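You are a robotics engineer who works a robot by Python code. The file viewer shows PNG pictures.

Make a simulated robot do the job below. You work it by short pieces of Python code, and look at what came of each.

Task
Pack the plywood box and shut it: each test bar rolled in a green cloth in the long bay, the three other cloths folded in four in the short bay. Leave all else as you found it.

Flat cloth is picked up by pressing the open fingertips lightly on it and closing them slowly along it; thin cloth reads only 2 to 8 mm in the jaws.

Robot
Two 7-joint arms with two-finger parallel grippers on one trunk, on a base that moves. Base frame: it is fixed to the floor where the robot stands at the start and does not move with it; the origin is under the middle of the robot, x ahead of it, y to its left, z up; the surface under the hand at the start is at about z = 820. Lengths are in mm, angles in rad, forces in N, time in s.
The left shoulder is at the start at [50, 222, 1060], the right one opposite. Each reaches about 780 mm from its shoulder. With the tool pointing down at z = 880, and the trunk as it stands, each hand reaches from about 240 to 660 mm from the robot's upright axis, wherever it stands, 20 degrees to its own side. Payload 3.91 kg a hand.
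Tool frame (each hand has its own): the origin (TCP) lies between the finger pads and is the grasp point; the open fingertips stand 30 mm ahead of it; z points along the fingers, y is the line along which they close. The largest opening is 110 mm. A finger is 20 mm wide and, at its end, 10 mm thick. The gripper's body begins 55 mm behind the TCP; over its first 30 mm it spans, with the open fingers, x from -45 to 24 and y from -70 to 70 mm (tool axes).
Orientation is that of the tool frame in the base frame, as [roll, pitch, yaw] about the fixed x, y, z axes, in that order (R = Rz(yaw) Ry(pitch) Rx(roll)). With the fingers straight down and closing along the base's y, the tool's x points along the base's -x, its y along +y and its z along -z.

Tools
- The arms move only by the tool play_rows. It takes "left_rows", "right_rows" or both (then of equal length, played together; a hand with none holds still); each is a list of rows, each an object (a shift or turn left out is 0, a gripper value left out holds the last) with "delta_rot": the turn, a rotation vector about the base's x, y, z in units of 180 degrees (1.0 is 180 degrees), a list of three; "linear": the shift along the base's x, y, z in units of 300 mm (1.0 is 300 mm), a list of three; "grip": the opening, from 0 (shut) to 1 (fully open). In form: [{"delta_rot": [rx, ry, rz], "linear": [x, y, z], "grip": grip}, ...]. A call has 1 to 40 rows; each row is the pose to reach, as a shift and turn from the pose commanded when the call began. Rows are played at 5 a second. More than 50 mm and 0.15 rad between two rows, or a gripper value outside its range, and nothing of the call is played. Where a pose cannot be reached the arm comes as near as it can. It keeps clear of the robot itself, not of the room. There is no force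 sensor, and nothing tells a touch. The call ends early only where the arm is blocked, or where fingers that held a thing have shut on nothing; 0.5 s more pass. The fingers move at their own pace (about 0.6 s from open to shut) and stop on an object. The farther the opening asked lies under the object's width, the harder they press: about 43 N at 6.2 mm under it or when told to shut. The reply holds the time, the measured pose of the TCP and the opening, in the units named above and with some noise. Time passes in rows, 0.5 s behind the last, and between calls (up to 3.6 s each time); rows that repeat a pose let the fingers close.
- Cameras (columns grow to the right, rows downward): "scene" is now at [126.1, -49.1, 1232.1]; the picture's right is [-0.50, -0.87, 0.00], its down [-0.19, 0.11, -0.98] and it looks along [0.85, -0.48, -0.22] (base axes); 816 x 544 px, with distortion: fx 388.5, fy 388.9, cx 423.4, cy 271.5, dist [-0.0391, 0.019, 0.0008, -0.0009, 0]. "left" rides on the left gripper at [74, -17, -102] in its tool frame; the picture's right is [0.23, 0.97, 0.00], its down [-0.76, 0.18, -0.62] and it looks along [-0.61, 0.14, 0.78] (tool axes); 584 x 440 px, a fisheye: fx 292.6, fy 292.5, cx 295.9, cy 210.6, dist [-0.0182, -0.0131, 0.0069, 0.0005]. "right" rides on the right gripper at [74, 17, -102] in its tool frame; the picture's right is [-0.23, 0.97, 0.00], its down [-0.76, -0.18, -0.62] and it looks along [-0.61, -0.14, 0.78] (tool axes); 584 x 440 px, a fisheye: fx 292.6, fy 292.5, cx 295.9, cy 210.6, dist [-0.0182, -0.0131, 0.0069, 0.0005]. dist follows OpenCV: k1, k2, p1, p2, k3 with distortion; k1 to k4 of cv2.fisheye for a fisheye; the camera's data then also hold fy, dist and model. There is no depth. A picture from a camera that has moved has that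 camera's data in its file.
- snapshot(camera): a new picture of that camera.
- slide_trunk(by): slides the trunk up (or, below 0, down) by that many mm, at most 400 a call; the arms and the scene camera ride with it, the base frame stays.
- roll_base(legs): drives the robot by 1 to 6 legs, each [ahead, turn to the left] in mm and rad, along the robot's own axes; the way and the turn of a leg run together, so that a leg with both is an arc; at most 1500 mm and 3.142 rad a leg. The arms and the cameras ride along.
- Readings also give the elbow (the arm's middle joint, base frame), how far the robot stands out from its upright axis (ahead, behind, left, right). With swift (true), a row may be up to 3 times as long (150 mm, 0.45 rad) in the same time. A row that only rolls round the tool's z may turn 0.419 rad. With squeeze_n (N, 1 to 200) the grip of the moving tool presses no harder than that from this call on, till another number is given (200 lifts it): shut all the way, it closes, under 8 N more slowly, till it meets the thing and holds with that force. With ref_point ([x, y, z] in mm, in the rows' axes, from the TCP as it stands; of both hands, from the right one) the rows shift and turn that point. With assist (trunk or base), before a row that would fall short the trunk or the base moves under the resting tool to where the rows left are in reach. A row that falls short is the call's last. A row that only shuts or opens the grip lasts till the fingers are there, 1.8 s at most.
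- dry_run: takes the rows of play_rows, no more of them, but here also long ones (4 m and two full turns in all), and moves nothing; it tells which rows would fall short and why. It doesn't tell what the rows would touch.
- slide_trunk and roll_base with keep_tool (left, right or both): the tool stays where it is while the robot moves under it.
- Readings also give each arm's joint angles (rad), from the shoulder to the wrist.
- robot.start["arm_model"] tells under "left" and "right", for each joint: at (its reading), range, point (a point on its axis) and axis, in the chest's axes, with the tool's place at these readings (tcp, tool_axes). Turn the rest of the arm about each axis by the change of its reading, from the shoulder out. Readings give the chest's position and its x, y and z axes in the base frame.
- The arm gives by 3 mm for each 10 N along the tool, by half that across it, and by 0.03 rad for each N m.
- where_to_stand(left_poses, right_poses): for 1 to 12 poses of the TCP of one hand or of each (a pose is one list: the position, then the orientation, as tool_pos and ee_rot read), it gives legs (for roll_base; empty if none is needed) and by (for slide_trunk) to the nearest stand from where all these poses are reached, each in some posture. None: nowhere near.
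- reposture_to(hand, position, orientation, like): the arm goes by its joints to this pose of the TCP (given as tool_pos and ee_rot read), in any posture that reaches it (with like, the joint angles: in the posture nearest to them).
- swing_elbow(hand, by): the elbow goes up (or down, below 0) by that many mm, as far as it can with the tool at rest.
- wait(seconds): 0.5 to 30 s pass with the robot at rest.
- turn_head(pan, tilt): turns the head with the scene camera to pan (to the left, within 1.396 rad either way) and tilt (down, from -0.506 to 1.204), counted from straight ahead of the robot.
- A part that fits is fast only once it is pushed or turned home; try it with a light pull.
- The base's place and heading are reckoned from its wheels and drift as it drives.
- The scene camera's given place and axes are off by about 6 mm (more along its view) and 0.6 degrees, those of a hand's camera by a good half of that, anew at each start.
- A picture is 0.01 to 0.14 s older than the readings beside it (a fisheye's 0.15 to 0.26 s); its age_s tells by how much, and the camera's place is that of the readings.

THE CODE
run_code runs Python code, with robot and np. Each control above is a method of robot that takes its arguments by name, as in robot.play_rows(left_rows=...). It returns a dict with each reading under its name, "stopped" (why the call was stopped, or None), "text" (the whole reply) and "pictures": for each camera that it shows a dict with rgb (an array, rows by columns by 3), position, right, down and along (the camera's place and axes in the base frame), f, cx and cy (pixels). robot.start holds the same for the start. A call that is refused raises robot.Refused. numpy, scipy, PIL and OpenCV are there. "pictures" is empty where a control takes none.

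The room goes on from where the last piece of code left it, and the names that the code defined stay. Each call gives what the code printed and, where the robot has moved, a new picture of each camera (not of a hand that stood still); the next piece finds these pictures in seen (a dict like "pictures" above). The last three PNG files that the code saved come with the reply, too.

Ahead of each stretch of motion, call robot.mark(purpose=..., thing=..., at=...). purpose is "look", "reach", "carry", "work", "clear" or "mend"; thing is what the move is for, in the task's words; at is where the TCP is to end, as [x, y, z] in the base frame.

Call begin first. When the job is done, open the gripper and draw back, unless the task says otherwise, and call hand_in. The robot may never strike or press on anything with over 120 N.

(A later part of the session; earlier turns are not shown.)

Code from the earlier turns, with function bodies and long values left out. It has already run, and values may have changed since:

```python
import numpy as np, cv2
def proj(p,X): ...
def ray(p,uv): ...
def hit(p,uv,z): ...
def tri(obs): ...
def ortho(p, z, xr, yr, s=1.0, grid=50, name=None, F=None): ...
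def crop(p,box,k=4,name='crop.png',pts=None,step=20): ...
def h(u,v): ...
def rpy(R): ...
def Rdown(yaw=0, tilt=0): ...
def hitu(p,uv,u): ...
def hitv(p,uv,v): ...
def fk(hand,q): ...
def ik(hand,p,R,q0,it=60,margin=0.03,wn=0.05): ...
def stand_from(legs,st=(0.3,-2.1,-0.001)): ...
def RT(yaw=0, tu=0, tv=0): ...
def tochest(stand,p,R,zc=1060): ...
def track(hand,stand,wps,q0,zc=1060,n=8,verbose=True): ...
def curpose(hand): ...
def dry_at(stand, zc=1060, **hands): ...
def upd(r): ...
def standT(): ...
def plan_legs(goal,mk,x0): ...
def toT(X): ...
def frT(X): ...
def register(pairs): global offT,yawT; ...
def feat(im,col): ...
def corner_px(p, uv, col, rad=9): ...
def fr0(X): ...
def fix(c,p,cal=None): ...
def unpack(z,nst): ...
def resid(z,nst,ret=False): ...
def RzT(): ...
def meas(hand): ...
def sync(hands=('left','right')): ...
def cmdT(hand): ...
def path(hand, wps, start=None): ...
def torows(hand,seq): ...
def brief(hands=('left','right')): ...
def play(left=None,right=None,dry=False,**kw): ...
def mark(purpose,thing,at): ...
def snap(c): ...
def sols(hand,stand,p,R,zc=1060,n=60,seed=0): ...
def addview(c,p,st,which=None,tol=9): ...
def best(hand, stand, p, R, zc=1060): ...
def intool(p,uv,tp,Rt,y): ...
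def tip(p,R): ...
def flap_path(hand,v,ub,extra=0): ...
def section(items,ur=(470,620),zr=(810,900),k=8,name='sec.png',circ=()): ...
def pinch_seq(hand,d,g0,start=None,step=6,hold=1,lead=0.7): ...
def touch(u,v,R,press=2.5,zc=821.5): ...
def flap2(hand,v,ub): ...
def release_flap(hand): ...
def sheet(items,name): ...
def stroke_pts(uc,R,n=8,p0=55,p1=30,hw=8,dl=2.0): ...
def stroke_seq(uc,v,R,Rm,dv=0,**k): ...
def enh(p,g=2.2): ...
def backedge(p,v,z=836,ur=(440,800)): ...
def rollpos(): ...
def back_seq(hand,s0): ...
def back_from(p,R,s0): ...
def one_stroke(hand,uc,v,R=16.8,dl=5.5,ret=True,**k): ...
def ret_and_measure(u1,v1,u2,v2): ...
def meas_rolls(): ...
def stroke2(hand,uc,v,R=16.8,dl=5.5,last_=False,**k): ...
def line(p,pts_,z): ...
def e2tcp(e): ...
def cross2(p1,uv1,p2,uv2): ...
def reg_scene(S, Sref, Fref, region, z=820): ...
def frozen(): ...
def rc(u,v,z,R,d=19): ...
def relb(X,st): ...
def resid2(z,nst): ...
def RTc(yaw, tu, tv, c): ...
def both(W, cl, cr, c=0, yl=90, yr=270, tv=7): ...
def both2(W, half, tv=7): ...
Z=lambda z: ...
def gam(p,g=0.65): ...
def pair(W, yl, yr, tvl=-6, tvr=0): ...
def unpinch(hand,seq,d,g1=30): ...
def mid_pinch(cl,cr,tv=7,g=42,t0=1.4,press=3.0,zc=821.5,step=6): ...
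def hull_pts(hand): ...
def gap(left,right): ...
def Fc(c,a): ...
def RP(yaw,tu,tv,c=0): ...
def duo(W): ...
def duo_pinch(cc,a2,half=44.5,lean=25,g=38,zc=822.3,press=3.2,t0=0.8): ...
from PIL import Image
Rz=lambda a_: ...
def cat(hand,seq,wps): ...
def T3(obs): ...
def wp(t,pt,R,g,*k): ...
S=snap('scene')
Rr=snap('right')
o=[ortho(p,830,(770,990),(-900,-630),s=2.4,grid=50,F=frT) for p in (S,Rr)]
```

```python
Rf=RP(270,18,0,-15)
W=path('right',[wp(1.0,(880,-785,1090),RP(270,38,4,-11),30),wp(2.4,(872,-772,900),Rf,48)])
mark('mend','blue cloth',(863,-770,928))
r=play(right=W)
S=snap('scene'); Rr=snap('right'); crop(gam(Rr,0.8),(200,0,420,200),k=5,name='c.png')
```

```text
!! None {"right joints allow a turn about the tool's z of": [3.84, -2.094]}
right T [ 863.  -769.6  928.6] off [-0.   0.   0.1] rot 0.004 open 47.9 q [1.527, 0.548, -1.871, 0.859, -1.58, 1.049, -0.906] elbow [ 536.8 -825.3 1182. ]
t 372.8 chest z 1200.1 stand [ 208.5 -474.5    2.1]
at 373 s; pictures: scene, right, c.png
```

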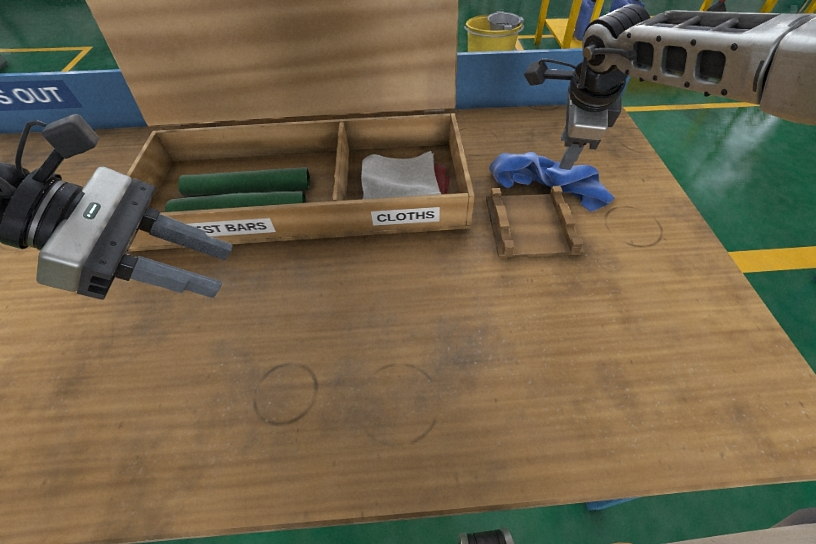

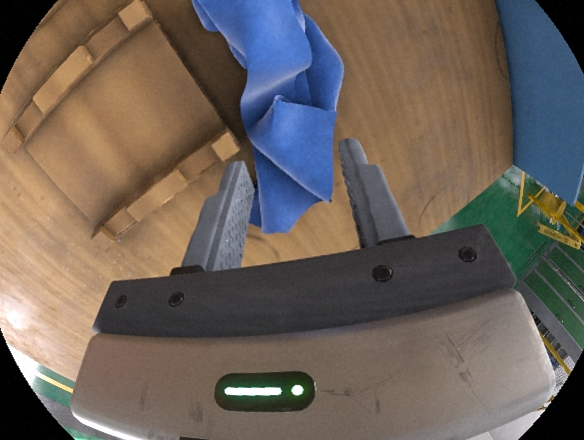

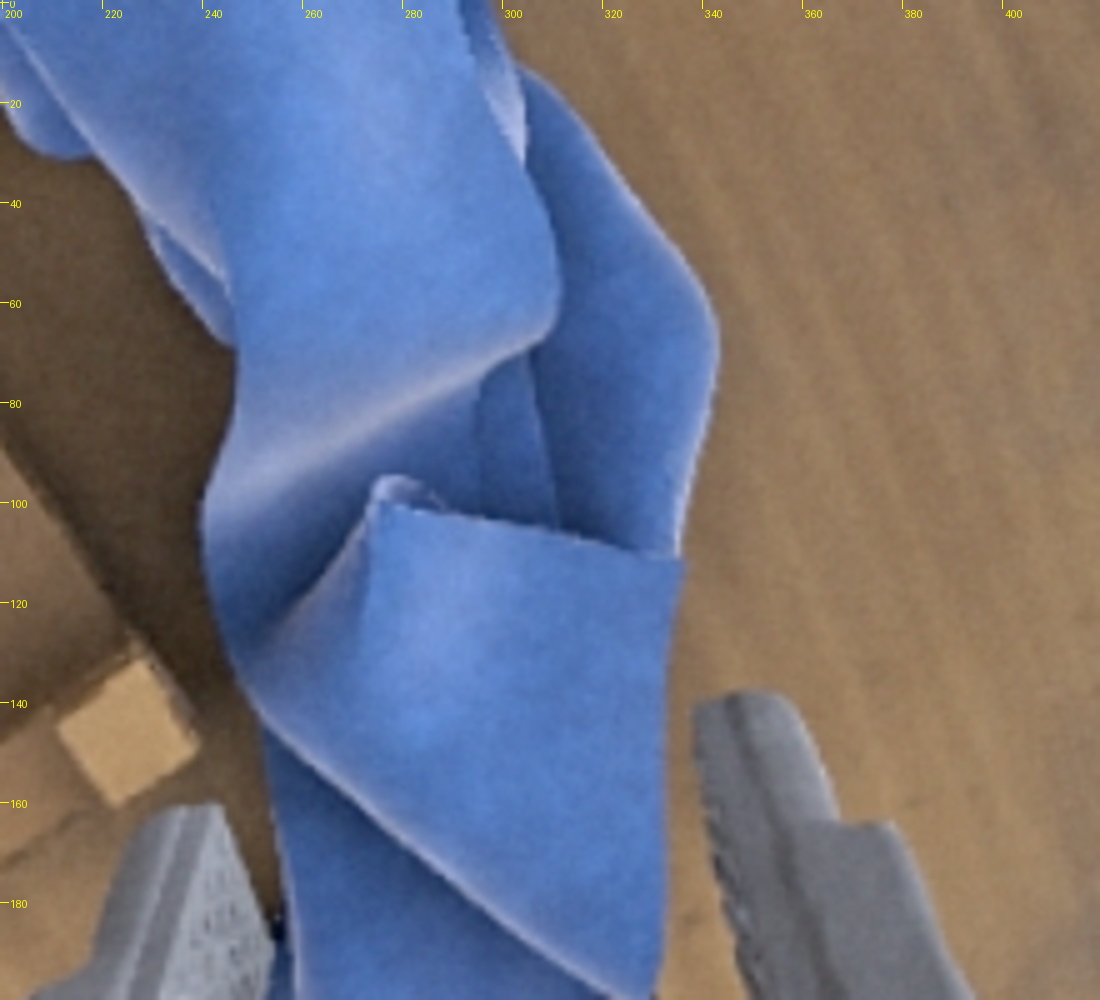

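```python
e=np.array([0.259,0.966,0]); wv=np.array([0.966,-0.259,0])
Rf=RP(360,23,-15,-15); print(np.round(Rf,2))
q0=wv*1055+e*(-513)+Z(838); q1=wv*1055+e*(-527)+Z(831.5)
zt=Rf[:,2]
W=path('right',[(2.4,tip(q0-zt*42,Rf),Rf,52),(3.2,tip(q0,Rf),Rf,52)])
for g in [44,36,28,20,12,0,0]:
    s=min(1,(52-g)/44); W.append((tip(q0+(q1-q0)*s,Rf),Rf,g))
print(q0,q1,len(W))
# clearance of the hand from the rack (top 846) and the table
H=np.vstack([w[0]+hull_pts('right')@w[1].T for w in W]); 
mk=(H[:,0]<853)&(H[:,0]>695)&(H[:,1]<-625)&(H[:,1]>-780); print(H[mk][:,2].min(), H[:,2].min(), H[:,1].max())
print(play(right=W,dry=True)['text'])
```

```text
[[-0.9  0.3  0.3]
 [ 0.2  0.9 -0.3]
 [-0.4 -0.2 -0.9]]
[ 886.3 -768.8  838. ] [ 882.6 -782.3  831.5] 23
884.0855981958215 820.4453630996234 -609.7797054464562
right 23 rows, max step 14 mm 0.195 rad
DRY: every row is in reach
every row is in reach
at 373 s; pictures: scene
```

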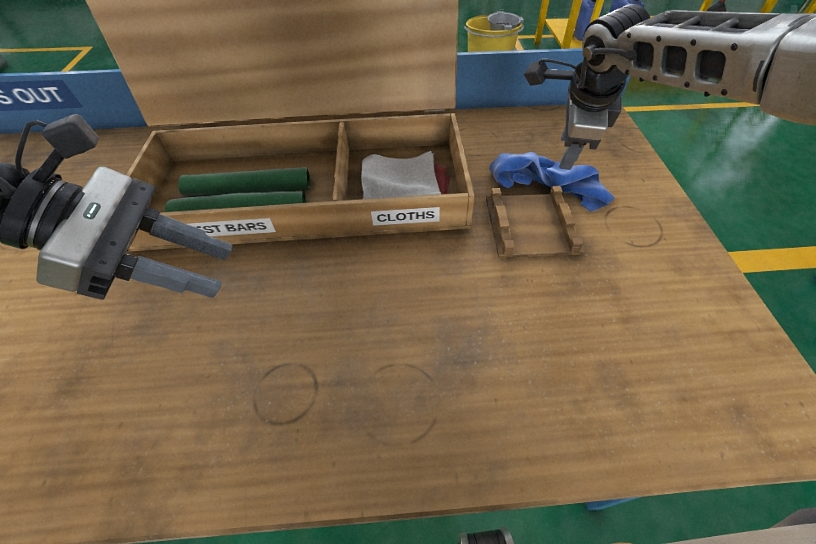

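```python
W=path('right',[(3.2,tip(q0-zt*42,Rf),Rf,52),(4.0,tip(q0,Rf),Rf,52)])
for g in [44,36,28,20,12,0,0]:
    s=min(1,(52-g)/44); W.append((tip(q0+(q1-q0)*s,Rf),Rf,g))
W=cat('right',W,[(1.0,tip(q1+Z(65),Rf),Rf,0)])
mark('reach','blue cloth',tip(q1,Rf))
r=play(right=W)
```

```text
!! None {"right joints allow a turn about the tool's z of": [5.236, -0.698]}
right T [ 873.2 -771.5  923.5] off [-0.5  0.4  0.3] rot 0.004 open 3.1 q [1.534, 0.394, -2.014, 0.763, -1.756, 1.114, -2.265] elbow [ 552.9 -783.7 1181. ]
t 379.6 chest z 1200.1 stand [ 208.5 -474.5    2.1]
at 380 s; pictures: scene, right
```

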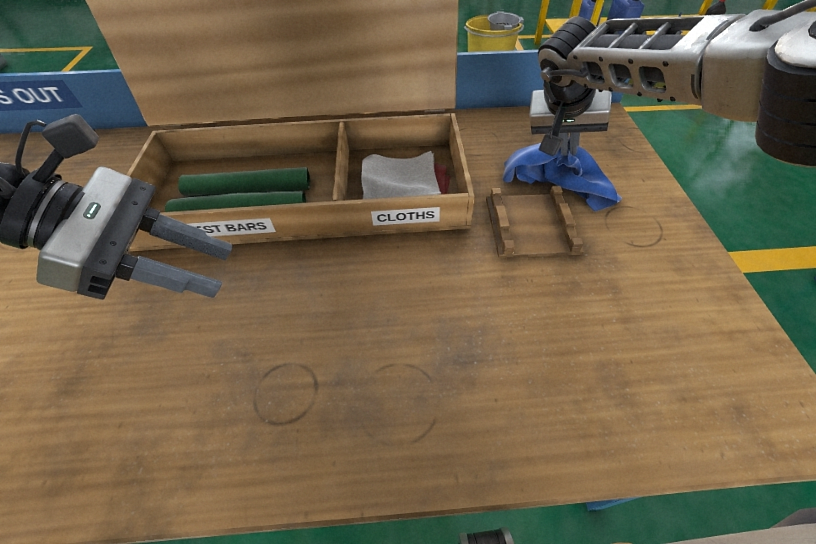

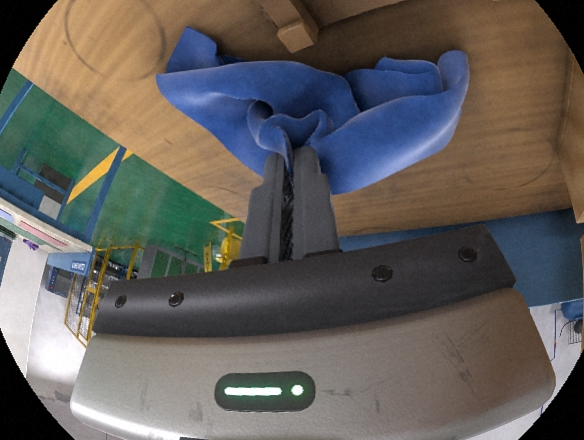

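```python
W=path('right',[wp(1.2,(893,-785,1030),RP(355,35,-10,-15),0),wp(2.8,(885,-780,1215),RP(345,48,0,-10),0)])
mark('carry','blue cloth',(865,-776,1235))
r=play(right=W)
```

```text
!! None {"right joints allow a turn about the tool's z of": [5.061, -0.873]}
right T [ 862.8 -776.  1235.3] off [-0.3  0.1  0.2] rot 0.005 open 3.1 q [2.11, 0.777, -1.894, 1.326, -1.81, 1.11, -2.056] elbow [ 472.2 -884.1 1310. ]
t 383.0 chest z 1200.0 stand [ 208.5 -474.5    1.9]
at 383 s; pictures: scene, right
```

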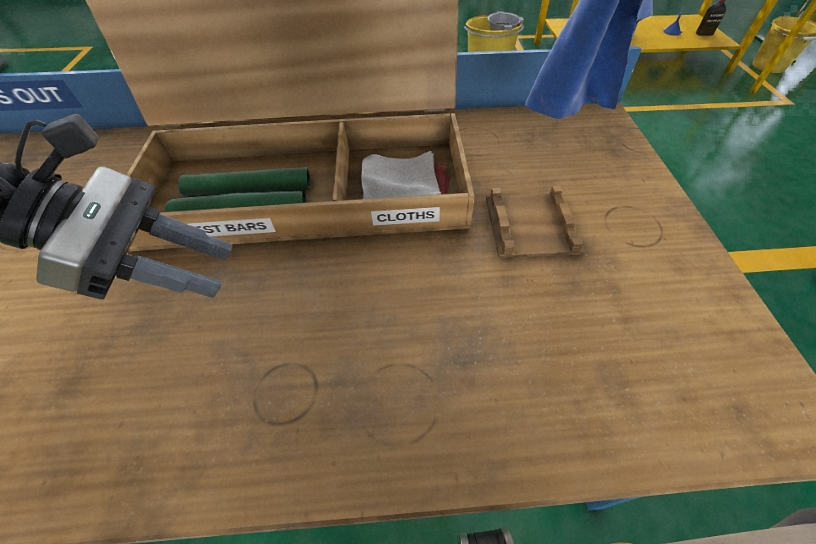

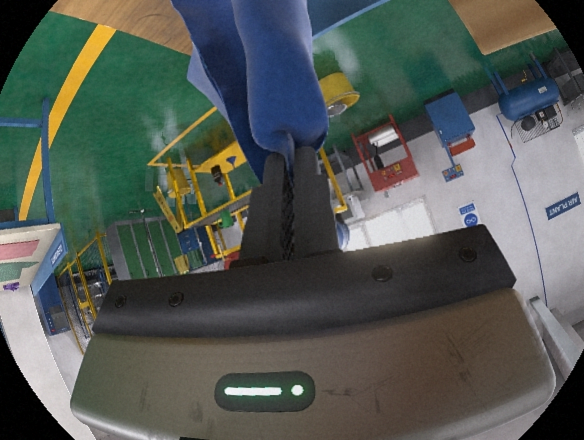

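```python
S=snap('scene')
def onu(p,uv,u):
    a_=toT(hit(p,uv,900)); c_=toT(p['position']); return c_+(a_-c_)*(u-c_[0])/(a_[0]-c_[0])
for uv in [(527,103),(558,118),(612,108),(650,15)]: print(onu(S,uv,885))
Rh=RP(320,28,28,0)
W=path('right',[wp(1.4,(770,-680,1200),RP(335,40,14,-5),0),wp(3.0,(625,-520,1165),Rh,0)])
print(play(right=W,dry=True)['text'])
```

```text
[ 885.  -687.7  985.5]
[ 885.  -745.1  957.1]
[ 885.  -831.1  971.3]
[ 885.  -832.1 1105.8]
right 15 rows, max step 34 mm 0.075 rad
DRY: every row is in reach
every row is in reach
at 388 s; pictures: scene
```

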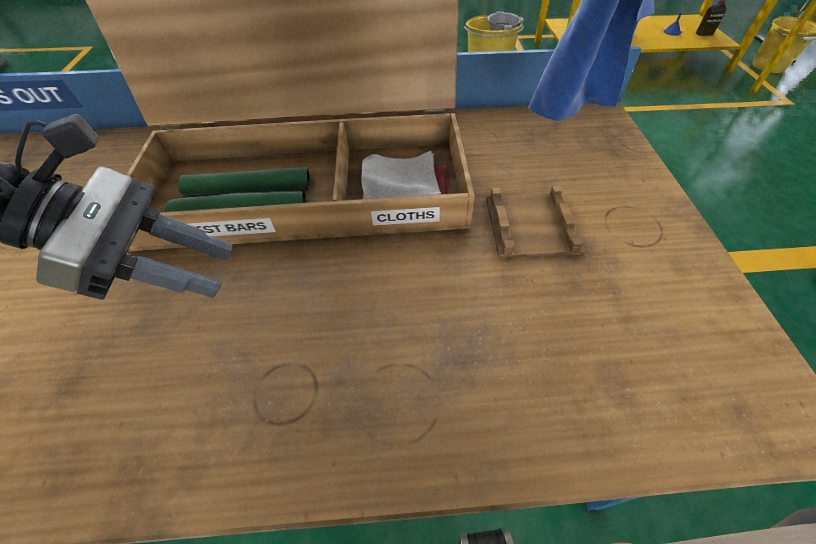

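```python
W=path('right',[wp(1.4,(770,-680,1205),RP(335,40,14,-5),0),wp(3.0,(625,-520,1180),Rh,0)])
mark('carry','blue cloth',tip([625,-520,1180],Rh))
r=play(right=W)
S=snap('scene'); L=snap('left'); Image.fromarray(L['rgb']).save('l.png')
```

```text
!! None {"right joints allow a turn about the tool's z of": [4.712, -1.745]}
right T [ 612.  -533.4 1203.1] off [-0.6  0.7 -0.3] rot 0.004 open 3.1 q [2.168, 0.84, -1.665, 2.152, -1.4, 1.065, -1.138] elbow [ 453.7 -897.5 1319. ]
t 391.5 chest z 1200.6 stand [ 208.5 -474.5    2.1]
at 393 s; pictures: scene, right, l.png
```

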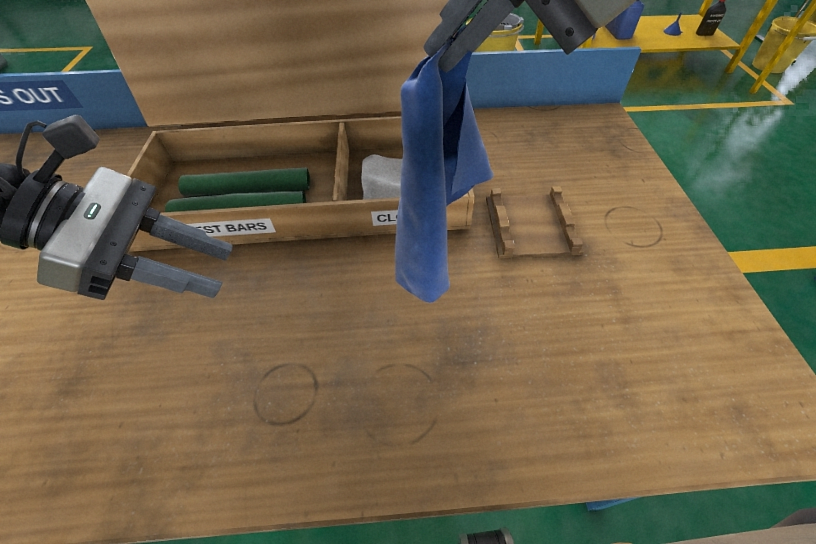

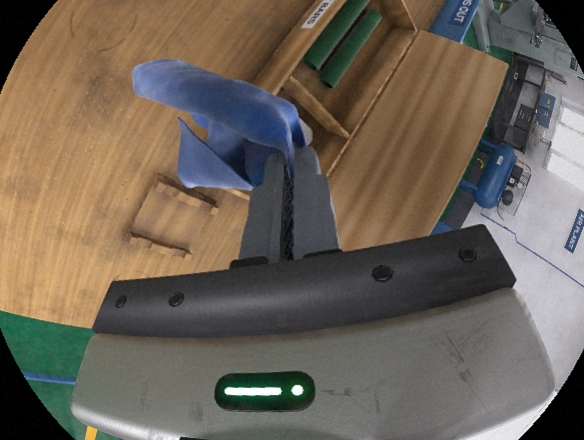

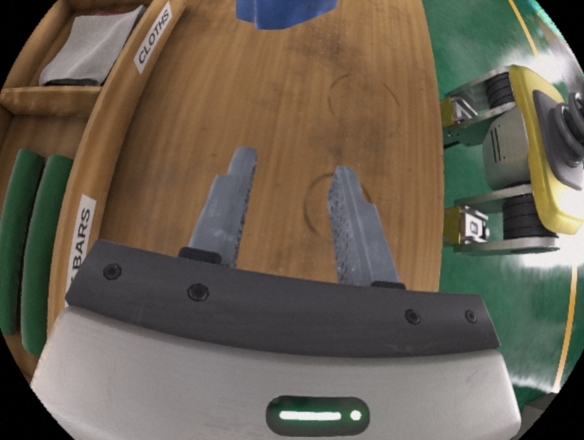

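```python
Rr=snap('right')
crop(gam(S,0.7),(370,30,520,320),k=4,name='c.png')
crop(gam(Rr,0.7),(120,45,330,205),k=5,name='c2.png')
crop(gam(L,0.7),(220,0,360,50),k=7,name='c3.png')
```

```text
at 393 s; pictures: c.png, c2.png, c3.png
```

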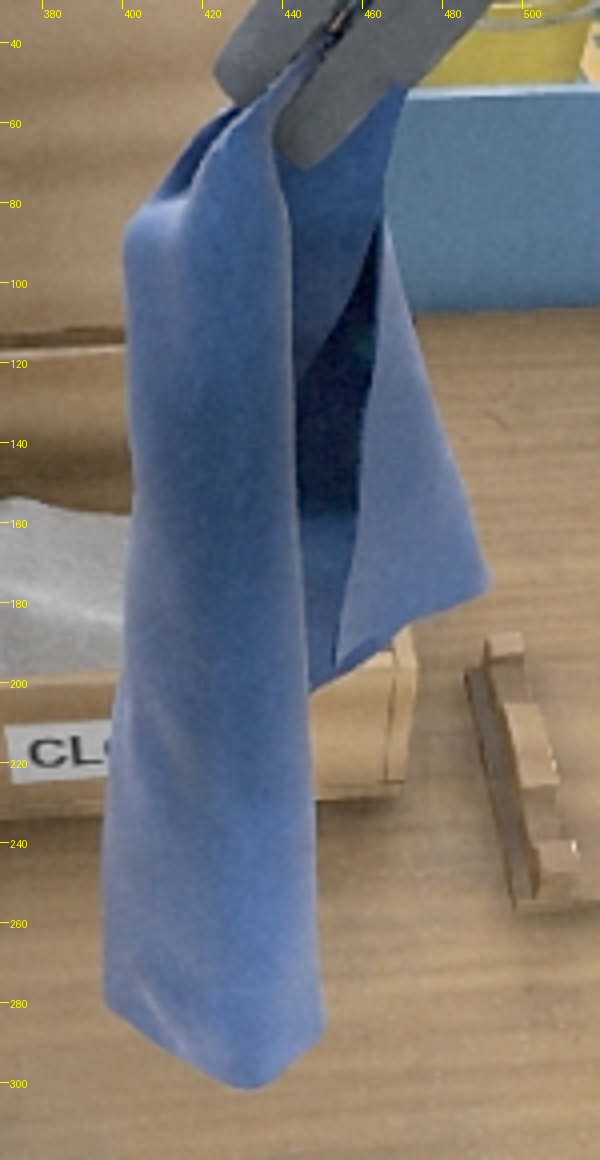

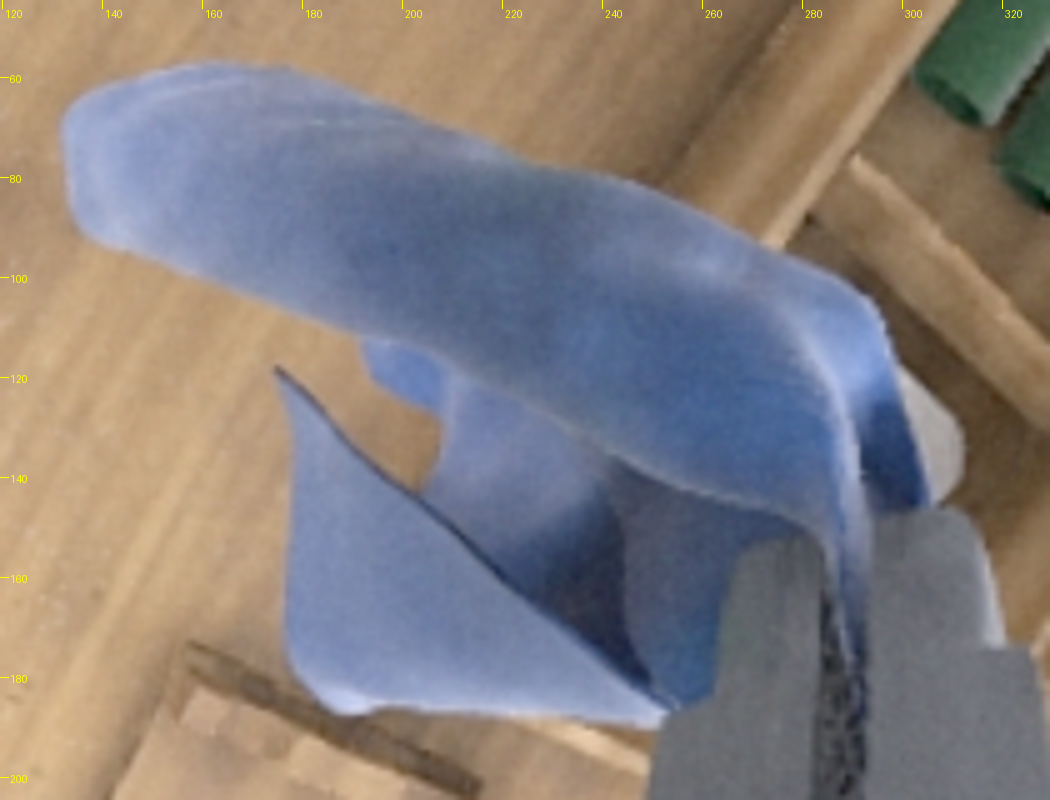

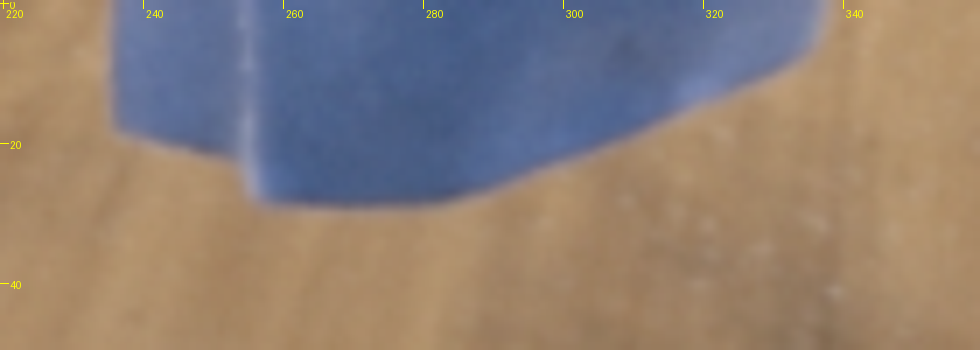

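```python
for nm,obs in [('corner',[(S,(454,196)),(Rr,(175,118))]),('bend',[(S,(491.5,175)),(Rr,(186,186))]),('hem low',[(S,(431,301)),(Rr,(133,70))]),('hem r',[(S,(450.5,285)),(Rr,(138,92))]),('hem l',[(S,(396,280)),(L,(290,27))]),('hem low2',[(S,(431,301)),(L,(335,6))])]:
    r=tri(obs); print(nm, toT(r[0]), np.round(r[1],1))
print(toT(L['position']))
for uv in [(236,18),(257,29),(285,28),(335,6)]:
    print([toT(hit(L,uv,z)) for z in (900,930,960)])
```

```text
corner [ 599.9 -532.6 1060.1] [0. 0.]
bend [ 654.4 -583.4 1037.5] [1.6 1.7]
hem low [ 566.8 -510.3  930.5] [1.1 1.1]
hem r [ 586.2 -532.2  933.5] [1.4 1.5]
hem l [ 608.7 -468.7  917.4] [0.8 0.9]
hem low2 [ 568.  -509.   928.6] [0.3 0.3]
[ 604.6 -241.6 1124.8]
[array([ 668.1, -486.9,  900. ]), array([ 659.6, -454.1,  930. ]), array([ 651.2, -421.4,  960. ])]
[array([ 641.6, -473.5,  900. ]), array([ 636.6, -442.6,  930. ]), array([ 631.7, -411.6,  960. ])]
[array([ 613.2, -483.3,  900. ]), array([ 612., -451.,  930.]), array([ 610.9, -418.8,  960. ])]
[array([ 562.4, -547.7,  900. ]), array([ 568. , -506.8,  930. ]), array([ 573.7, -466. ,  960. ])]
at 393 s; pictures: none, as the robot has not moved
```

```python
Rl=RP(90,0,-88,0)
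W=path('left',[wp(1.6,(625,-360,965),Rl,46)])
mark('reach','blue cloth',tip([625,-360,965],Rl))
r=play(left=W)
S=snap('scene'); L=snap('left'); crop(gam(L,0.7),(170,0,410,200),k=5,name='c.png')
```

```text
!! None {"left joints allow a turn about the tool's z of": [1.571, -5.585]}
left T [ 624.7 -330.   966. ] off [-0.3 -0.  -0. ] rot 0.004 open 45.1 q [0.611, 0.888, -0.958, 1.525, -0.471, 1.098, -1.796] elbow [ 368.3  -26.8 1043. ]
t 395.0 chest z 1200.6 stand [ 208.5 -474.5    2.1]
at 395 s; pictures: scene, left, c.png
```

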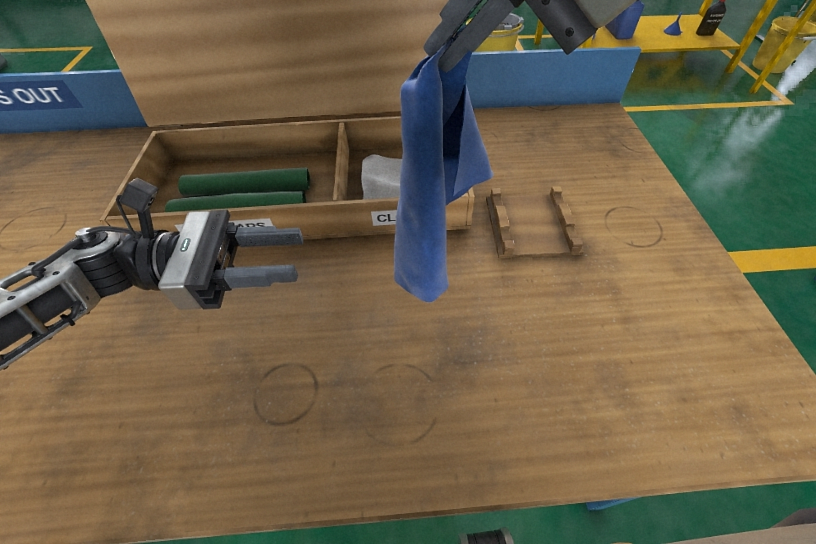

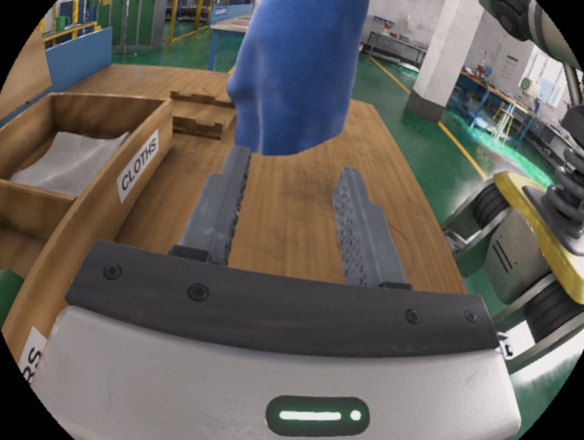

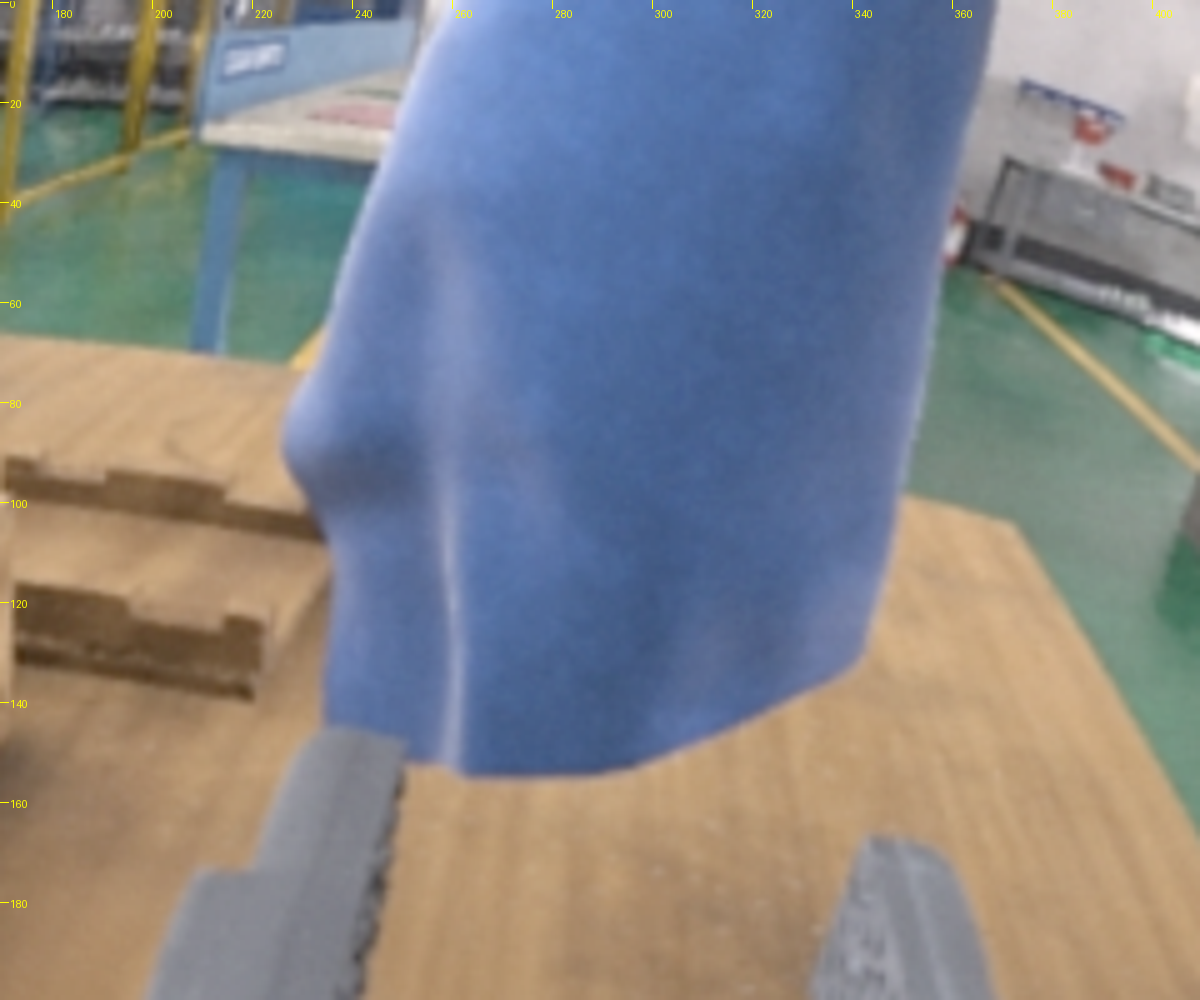

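```python
L2=L
import copy
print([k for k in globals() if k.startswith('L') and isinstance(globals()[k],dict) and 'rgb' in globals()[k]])
# the earlier left view: rebuild from the rays printed before
c1=np.array([604.6,-241.6,1124.8])
prev={'end':np.array([668.1,-486.9,900.]),'crease':np.array([641.6,-473.5,900.]),'mid':np.array([613.2,-483.3,900.]),'near':np.array([562.4,-547.7,900.])}
def x2(c1,p1,c2,p2):
    d1=(p1-c1)/np.linalg.norm(p1-c1); d2=(p2-c2)/np.linalg.norm(p2-c2)
    t=np.linalg.lstsq(np.c_[d1,-d2],c2-c1,rcond=None)[0]; a_,b_=c1+d1*t[0],c2+d2*t[1]; return (a_+b_)/2,round(np.linalg.norm(a_-b_),1)
c2=toT(L2['position']); print(c2)
for k,uv in [('end',(234.5,148)),('crease',(261,154)),('mid',(290,154)),('near',(342,132))]:
    print(k,x2(c1,prev[k],c2,toT(hit(L2,uv,900))))
for uv in [(226,88),(236,110),(245,30)]: print([toT(hit(L2,uv,z)) for z in (950,980,1010)])
```

```text
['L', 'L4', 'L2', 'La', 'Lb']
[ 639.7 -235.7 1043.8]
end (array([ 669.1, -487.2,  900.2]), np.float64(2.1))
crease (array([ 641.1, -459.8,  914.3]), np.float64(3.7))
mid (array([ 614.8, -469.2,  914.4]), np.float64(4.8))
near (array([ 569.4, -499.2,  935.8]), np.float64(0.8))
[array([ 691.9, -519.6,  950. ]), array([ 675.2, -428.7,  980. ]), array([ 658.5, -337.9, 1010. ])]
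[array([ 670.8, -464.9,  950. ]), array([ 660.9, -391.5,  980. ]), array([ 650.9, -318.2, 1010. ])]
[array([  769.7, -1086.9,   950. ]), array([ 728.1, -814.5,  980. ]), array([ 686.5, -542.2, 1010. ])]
at 395 s; pictures: none, as the robot has not moved
```

```python
Rr=snap('right')
pts=[(669,-487,900),(641,-460,914),(609,-469,917),(567,-510,930),(586,-532,933),(600,-533,1060)]
for p_ in (S,Rr,L2): print([np.round(proj(p_,frT(np.array(q,float))),0).ravel().tolist() for q in pts])
c3=toT(Rr['position']); print(c3)
for uv in [(191,113),(193,121),(207,128),(204,142)]: print(uv,[toT(hit(Rr,uv,z)) for z in (880,920,960)])
crop(gam(Rr,0.7),(160,90,260,190),k=9,name='c2.png',step=10)
crop(gam(S,0.7),(385,150,500,310),k=7,name='c.png',step=10)
```

```text
[[408.0, 252.0], [388.0, 263.0], [396.0, 281.0], [432.0, 301.0], [449.0, 285.0], [454.0, 196.0]]
[[199.0, 91.0], [199.0, 64.0], [177.0, 57.0], [134.0, 69.0], [137.0, 93.0], [175.0, 118.0]]
[[235.0, 149.0], [263.0, 155.0], [299.0, 155.0], [342.0, 133.0], [323.0, 119.0], [343.0, 3.0]]
[ 515.  -527.4 1286.9]
(191, 113) [array([ 685.2, -518.9,  880. ]), array([ 668.5, -519.7,  920. ]), array([ 651.7, -520.6,  960. ])]
(193, 121) [array([ 695.1, -527.4,  880. ]), array([ 677.4, -527.4,  920. ]), array([ 659.7, -527.4,  960. ])]
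(207, 128) [array([ 722. , -525.7,  880. ]), array([ 701.7, -525.8,  920. ]), array([ 681.3, -526. ,  960. ])]
(204, 142) [array([ 730.5, -546.5,  880. ]), array([ 709.3, -544.6,  920. ]), array([ 688.1, -542.8,  960. ])]
at 395 s; pictures: c2.png, c.png
```

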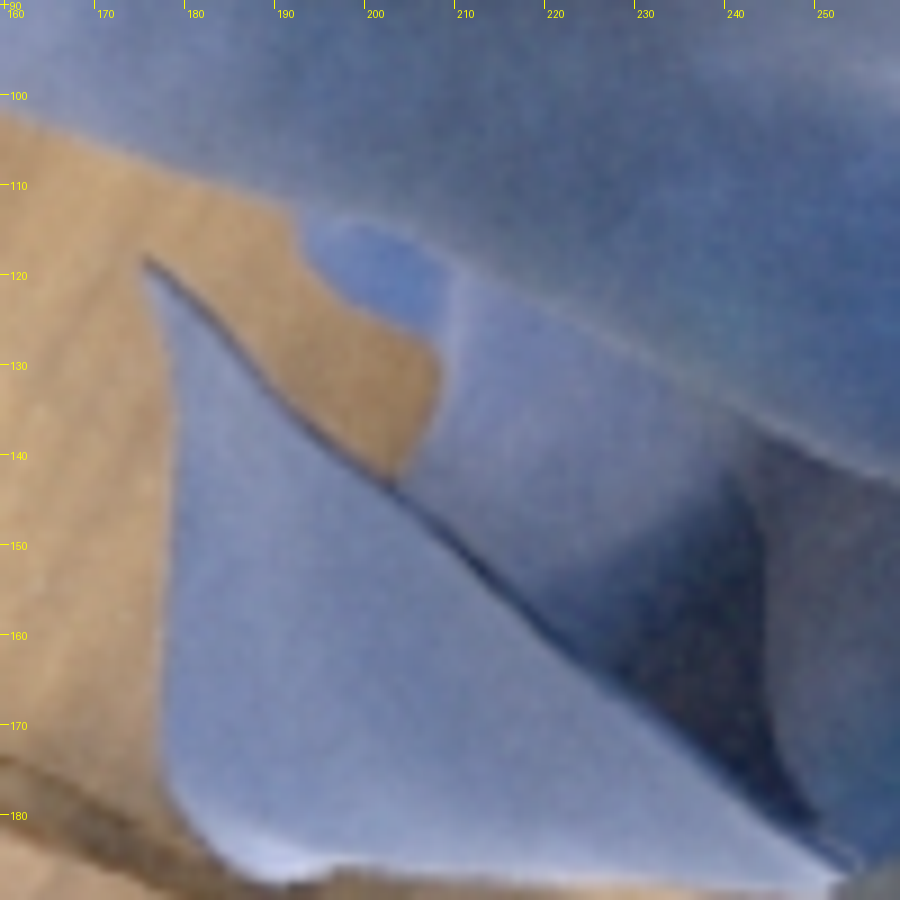

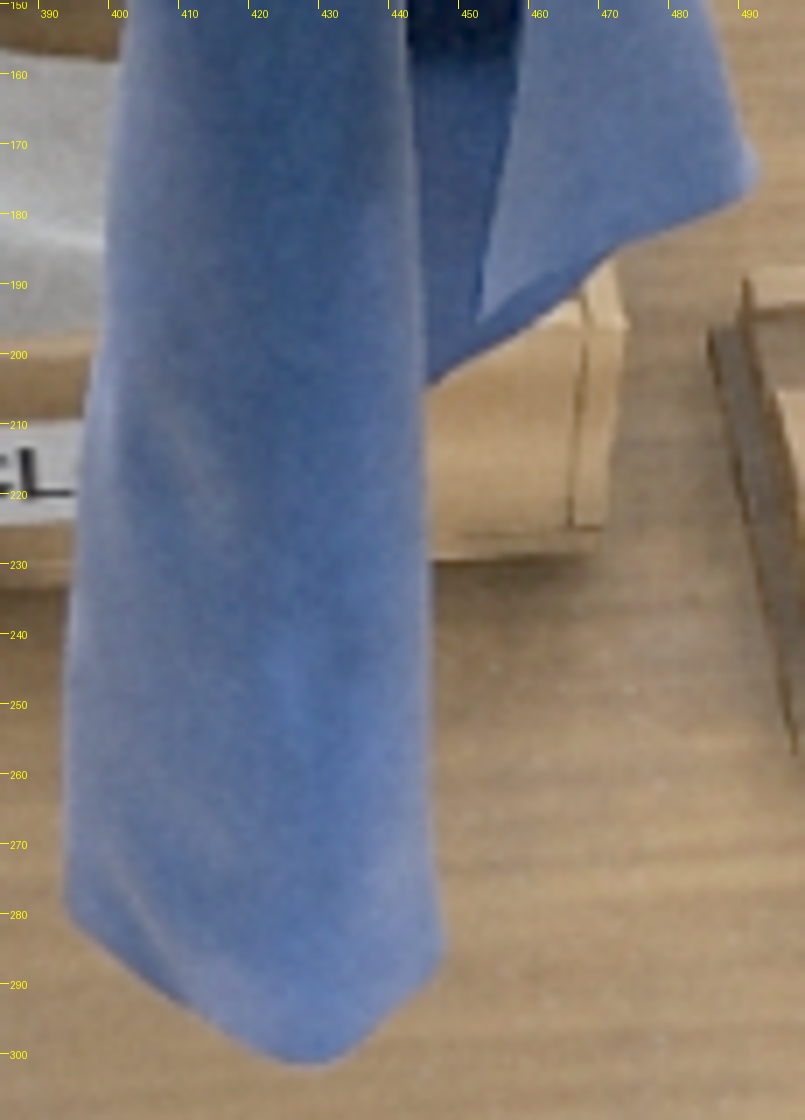

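```python
Rh2=RP(185,22,24,0)
W=path('right',[wp(1.7,(625,-520,1182),RP(252,25,26,0),0),wp(3.4,(625,-520,1185),Rh2,0)])
print(play(right=W,dry=True)['text'])
```

```text
right 17 rows, max step 1 mm 0.189 rad
DRY: every row is in reach
every row is in reach
at 395 s; pictures: scene
```

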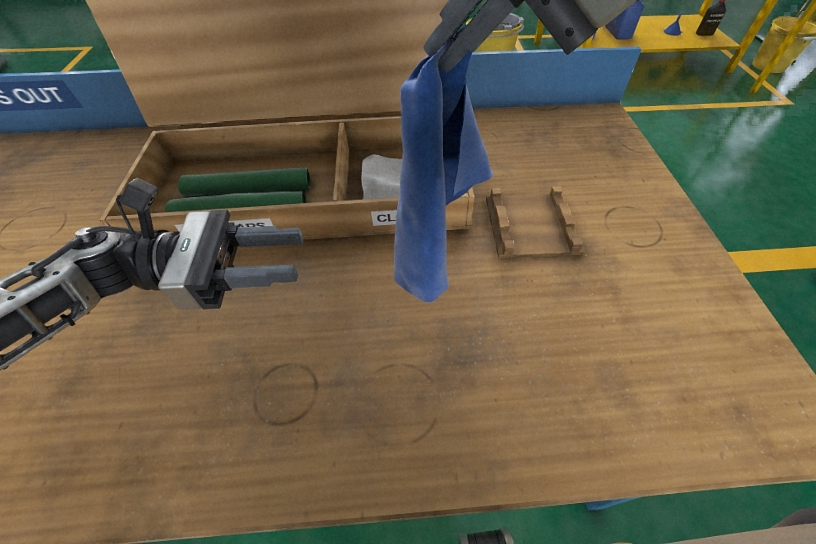

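```python
W=path('right',[wp(2.2,(625,-520,1182),RP(252,25,26,0),0),wp(4.4,(625,-520,1185),Rh2,0)])
mark('work','blue cloth',tip([625,-520,1185],Rh2))
r=play(right=W)
S=snap('scene'); L=snap('left'); Rr=snap('right')
crop(gam(L,0.7),(170,0,440,200),k=4,name='c2.png'); crop(gam(S,0.7),(330,30,530,330),k=4,name='c.png')
```

```text
!! None {"right joints allow a turn about the tool's z of": [2.443, -4.189]}
right T [ 614.9 -532.3 1210.4] off [ 0.1 -0.1 -0. ] rot 0.003 open 3.1 q [2.361, 0.744, -1.861, 2.039, -1.171, 1.049, 1.133] elbow [ 442.  -877.6 1361. ]
t 399.6 chest z 1199.9 stand [ 208.5 -474.5    2.1]
at 401 s; pictures: scene, right, c2.png, c.png
```

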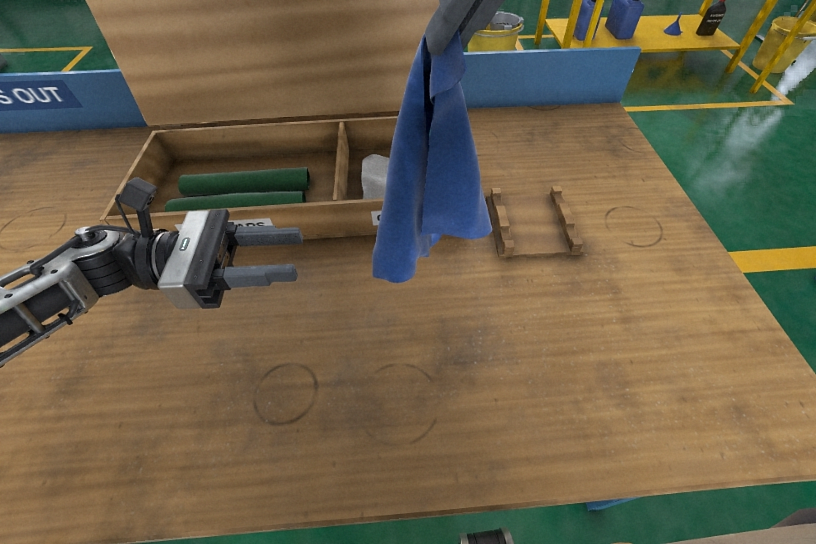

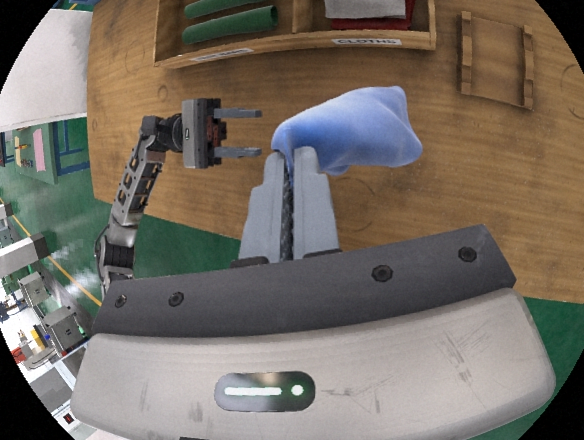

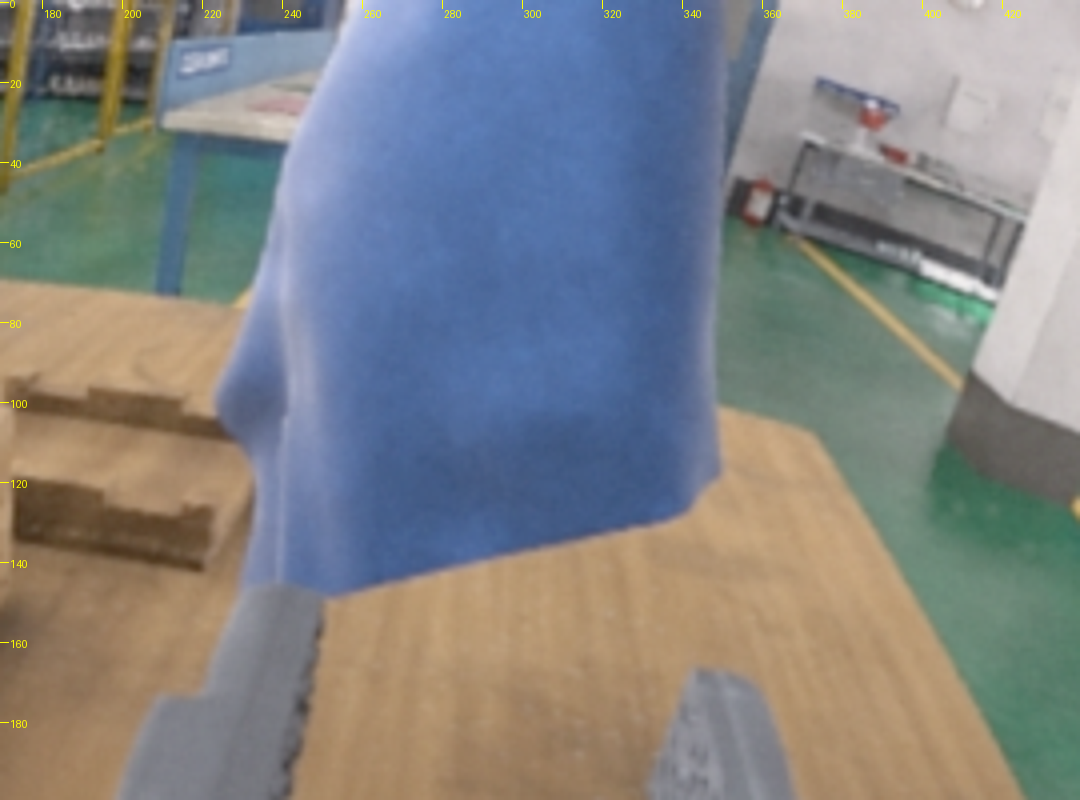

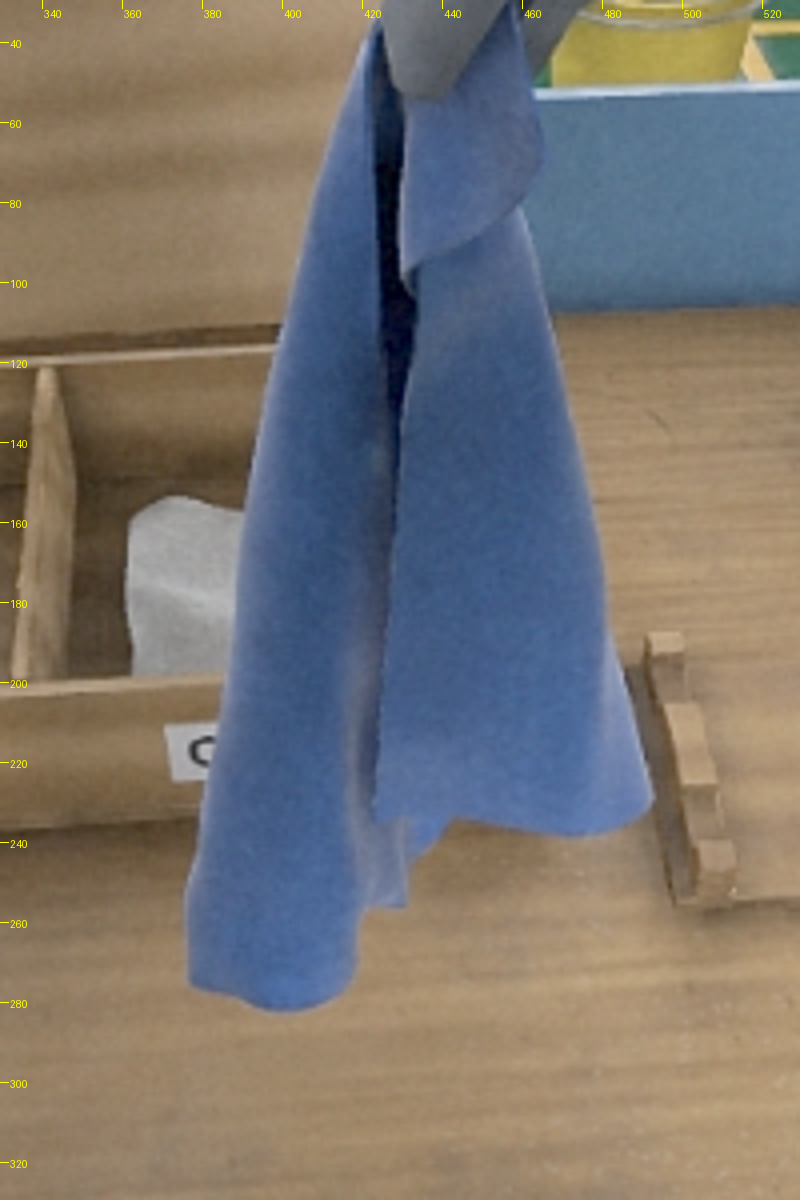

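```python
Sa,La,Ra=S,L,Rr
W=path('right',[wp(1.2,(615,-520,1268),Rh2,0)])
mark('carry','blue cloth',tip([615,-520,1268],Rh2))
r=play(right=W)
S=snap('scene'); L=snap('left'); Rr=snap('right')
crop(gam(L,0.7),(190,0,410,140),k=5,name='c2.png'); crop(gam(S,0.7),(340,80,530,270),k=5,name='c.png')
```

```text
!! None {"right joints allow a turn about the tool's z of": [2.269, -4.189]}
right T [ 604.8 -531.9 1294. ] off [0.1 0.3 0.6] rot 0.003 open 3.1 q [2.449, 0.7, -1.731, 1.859, -1.002, 1.248, 1.061] elbow [ 431.3 -866.7 1383. ]
t 403.7 chest z 1199.9 stand [ 208.5 -474.5    2.1]
at 404 s; pictures: scene, right, c2.png, c.png
```

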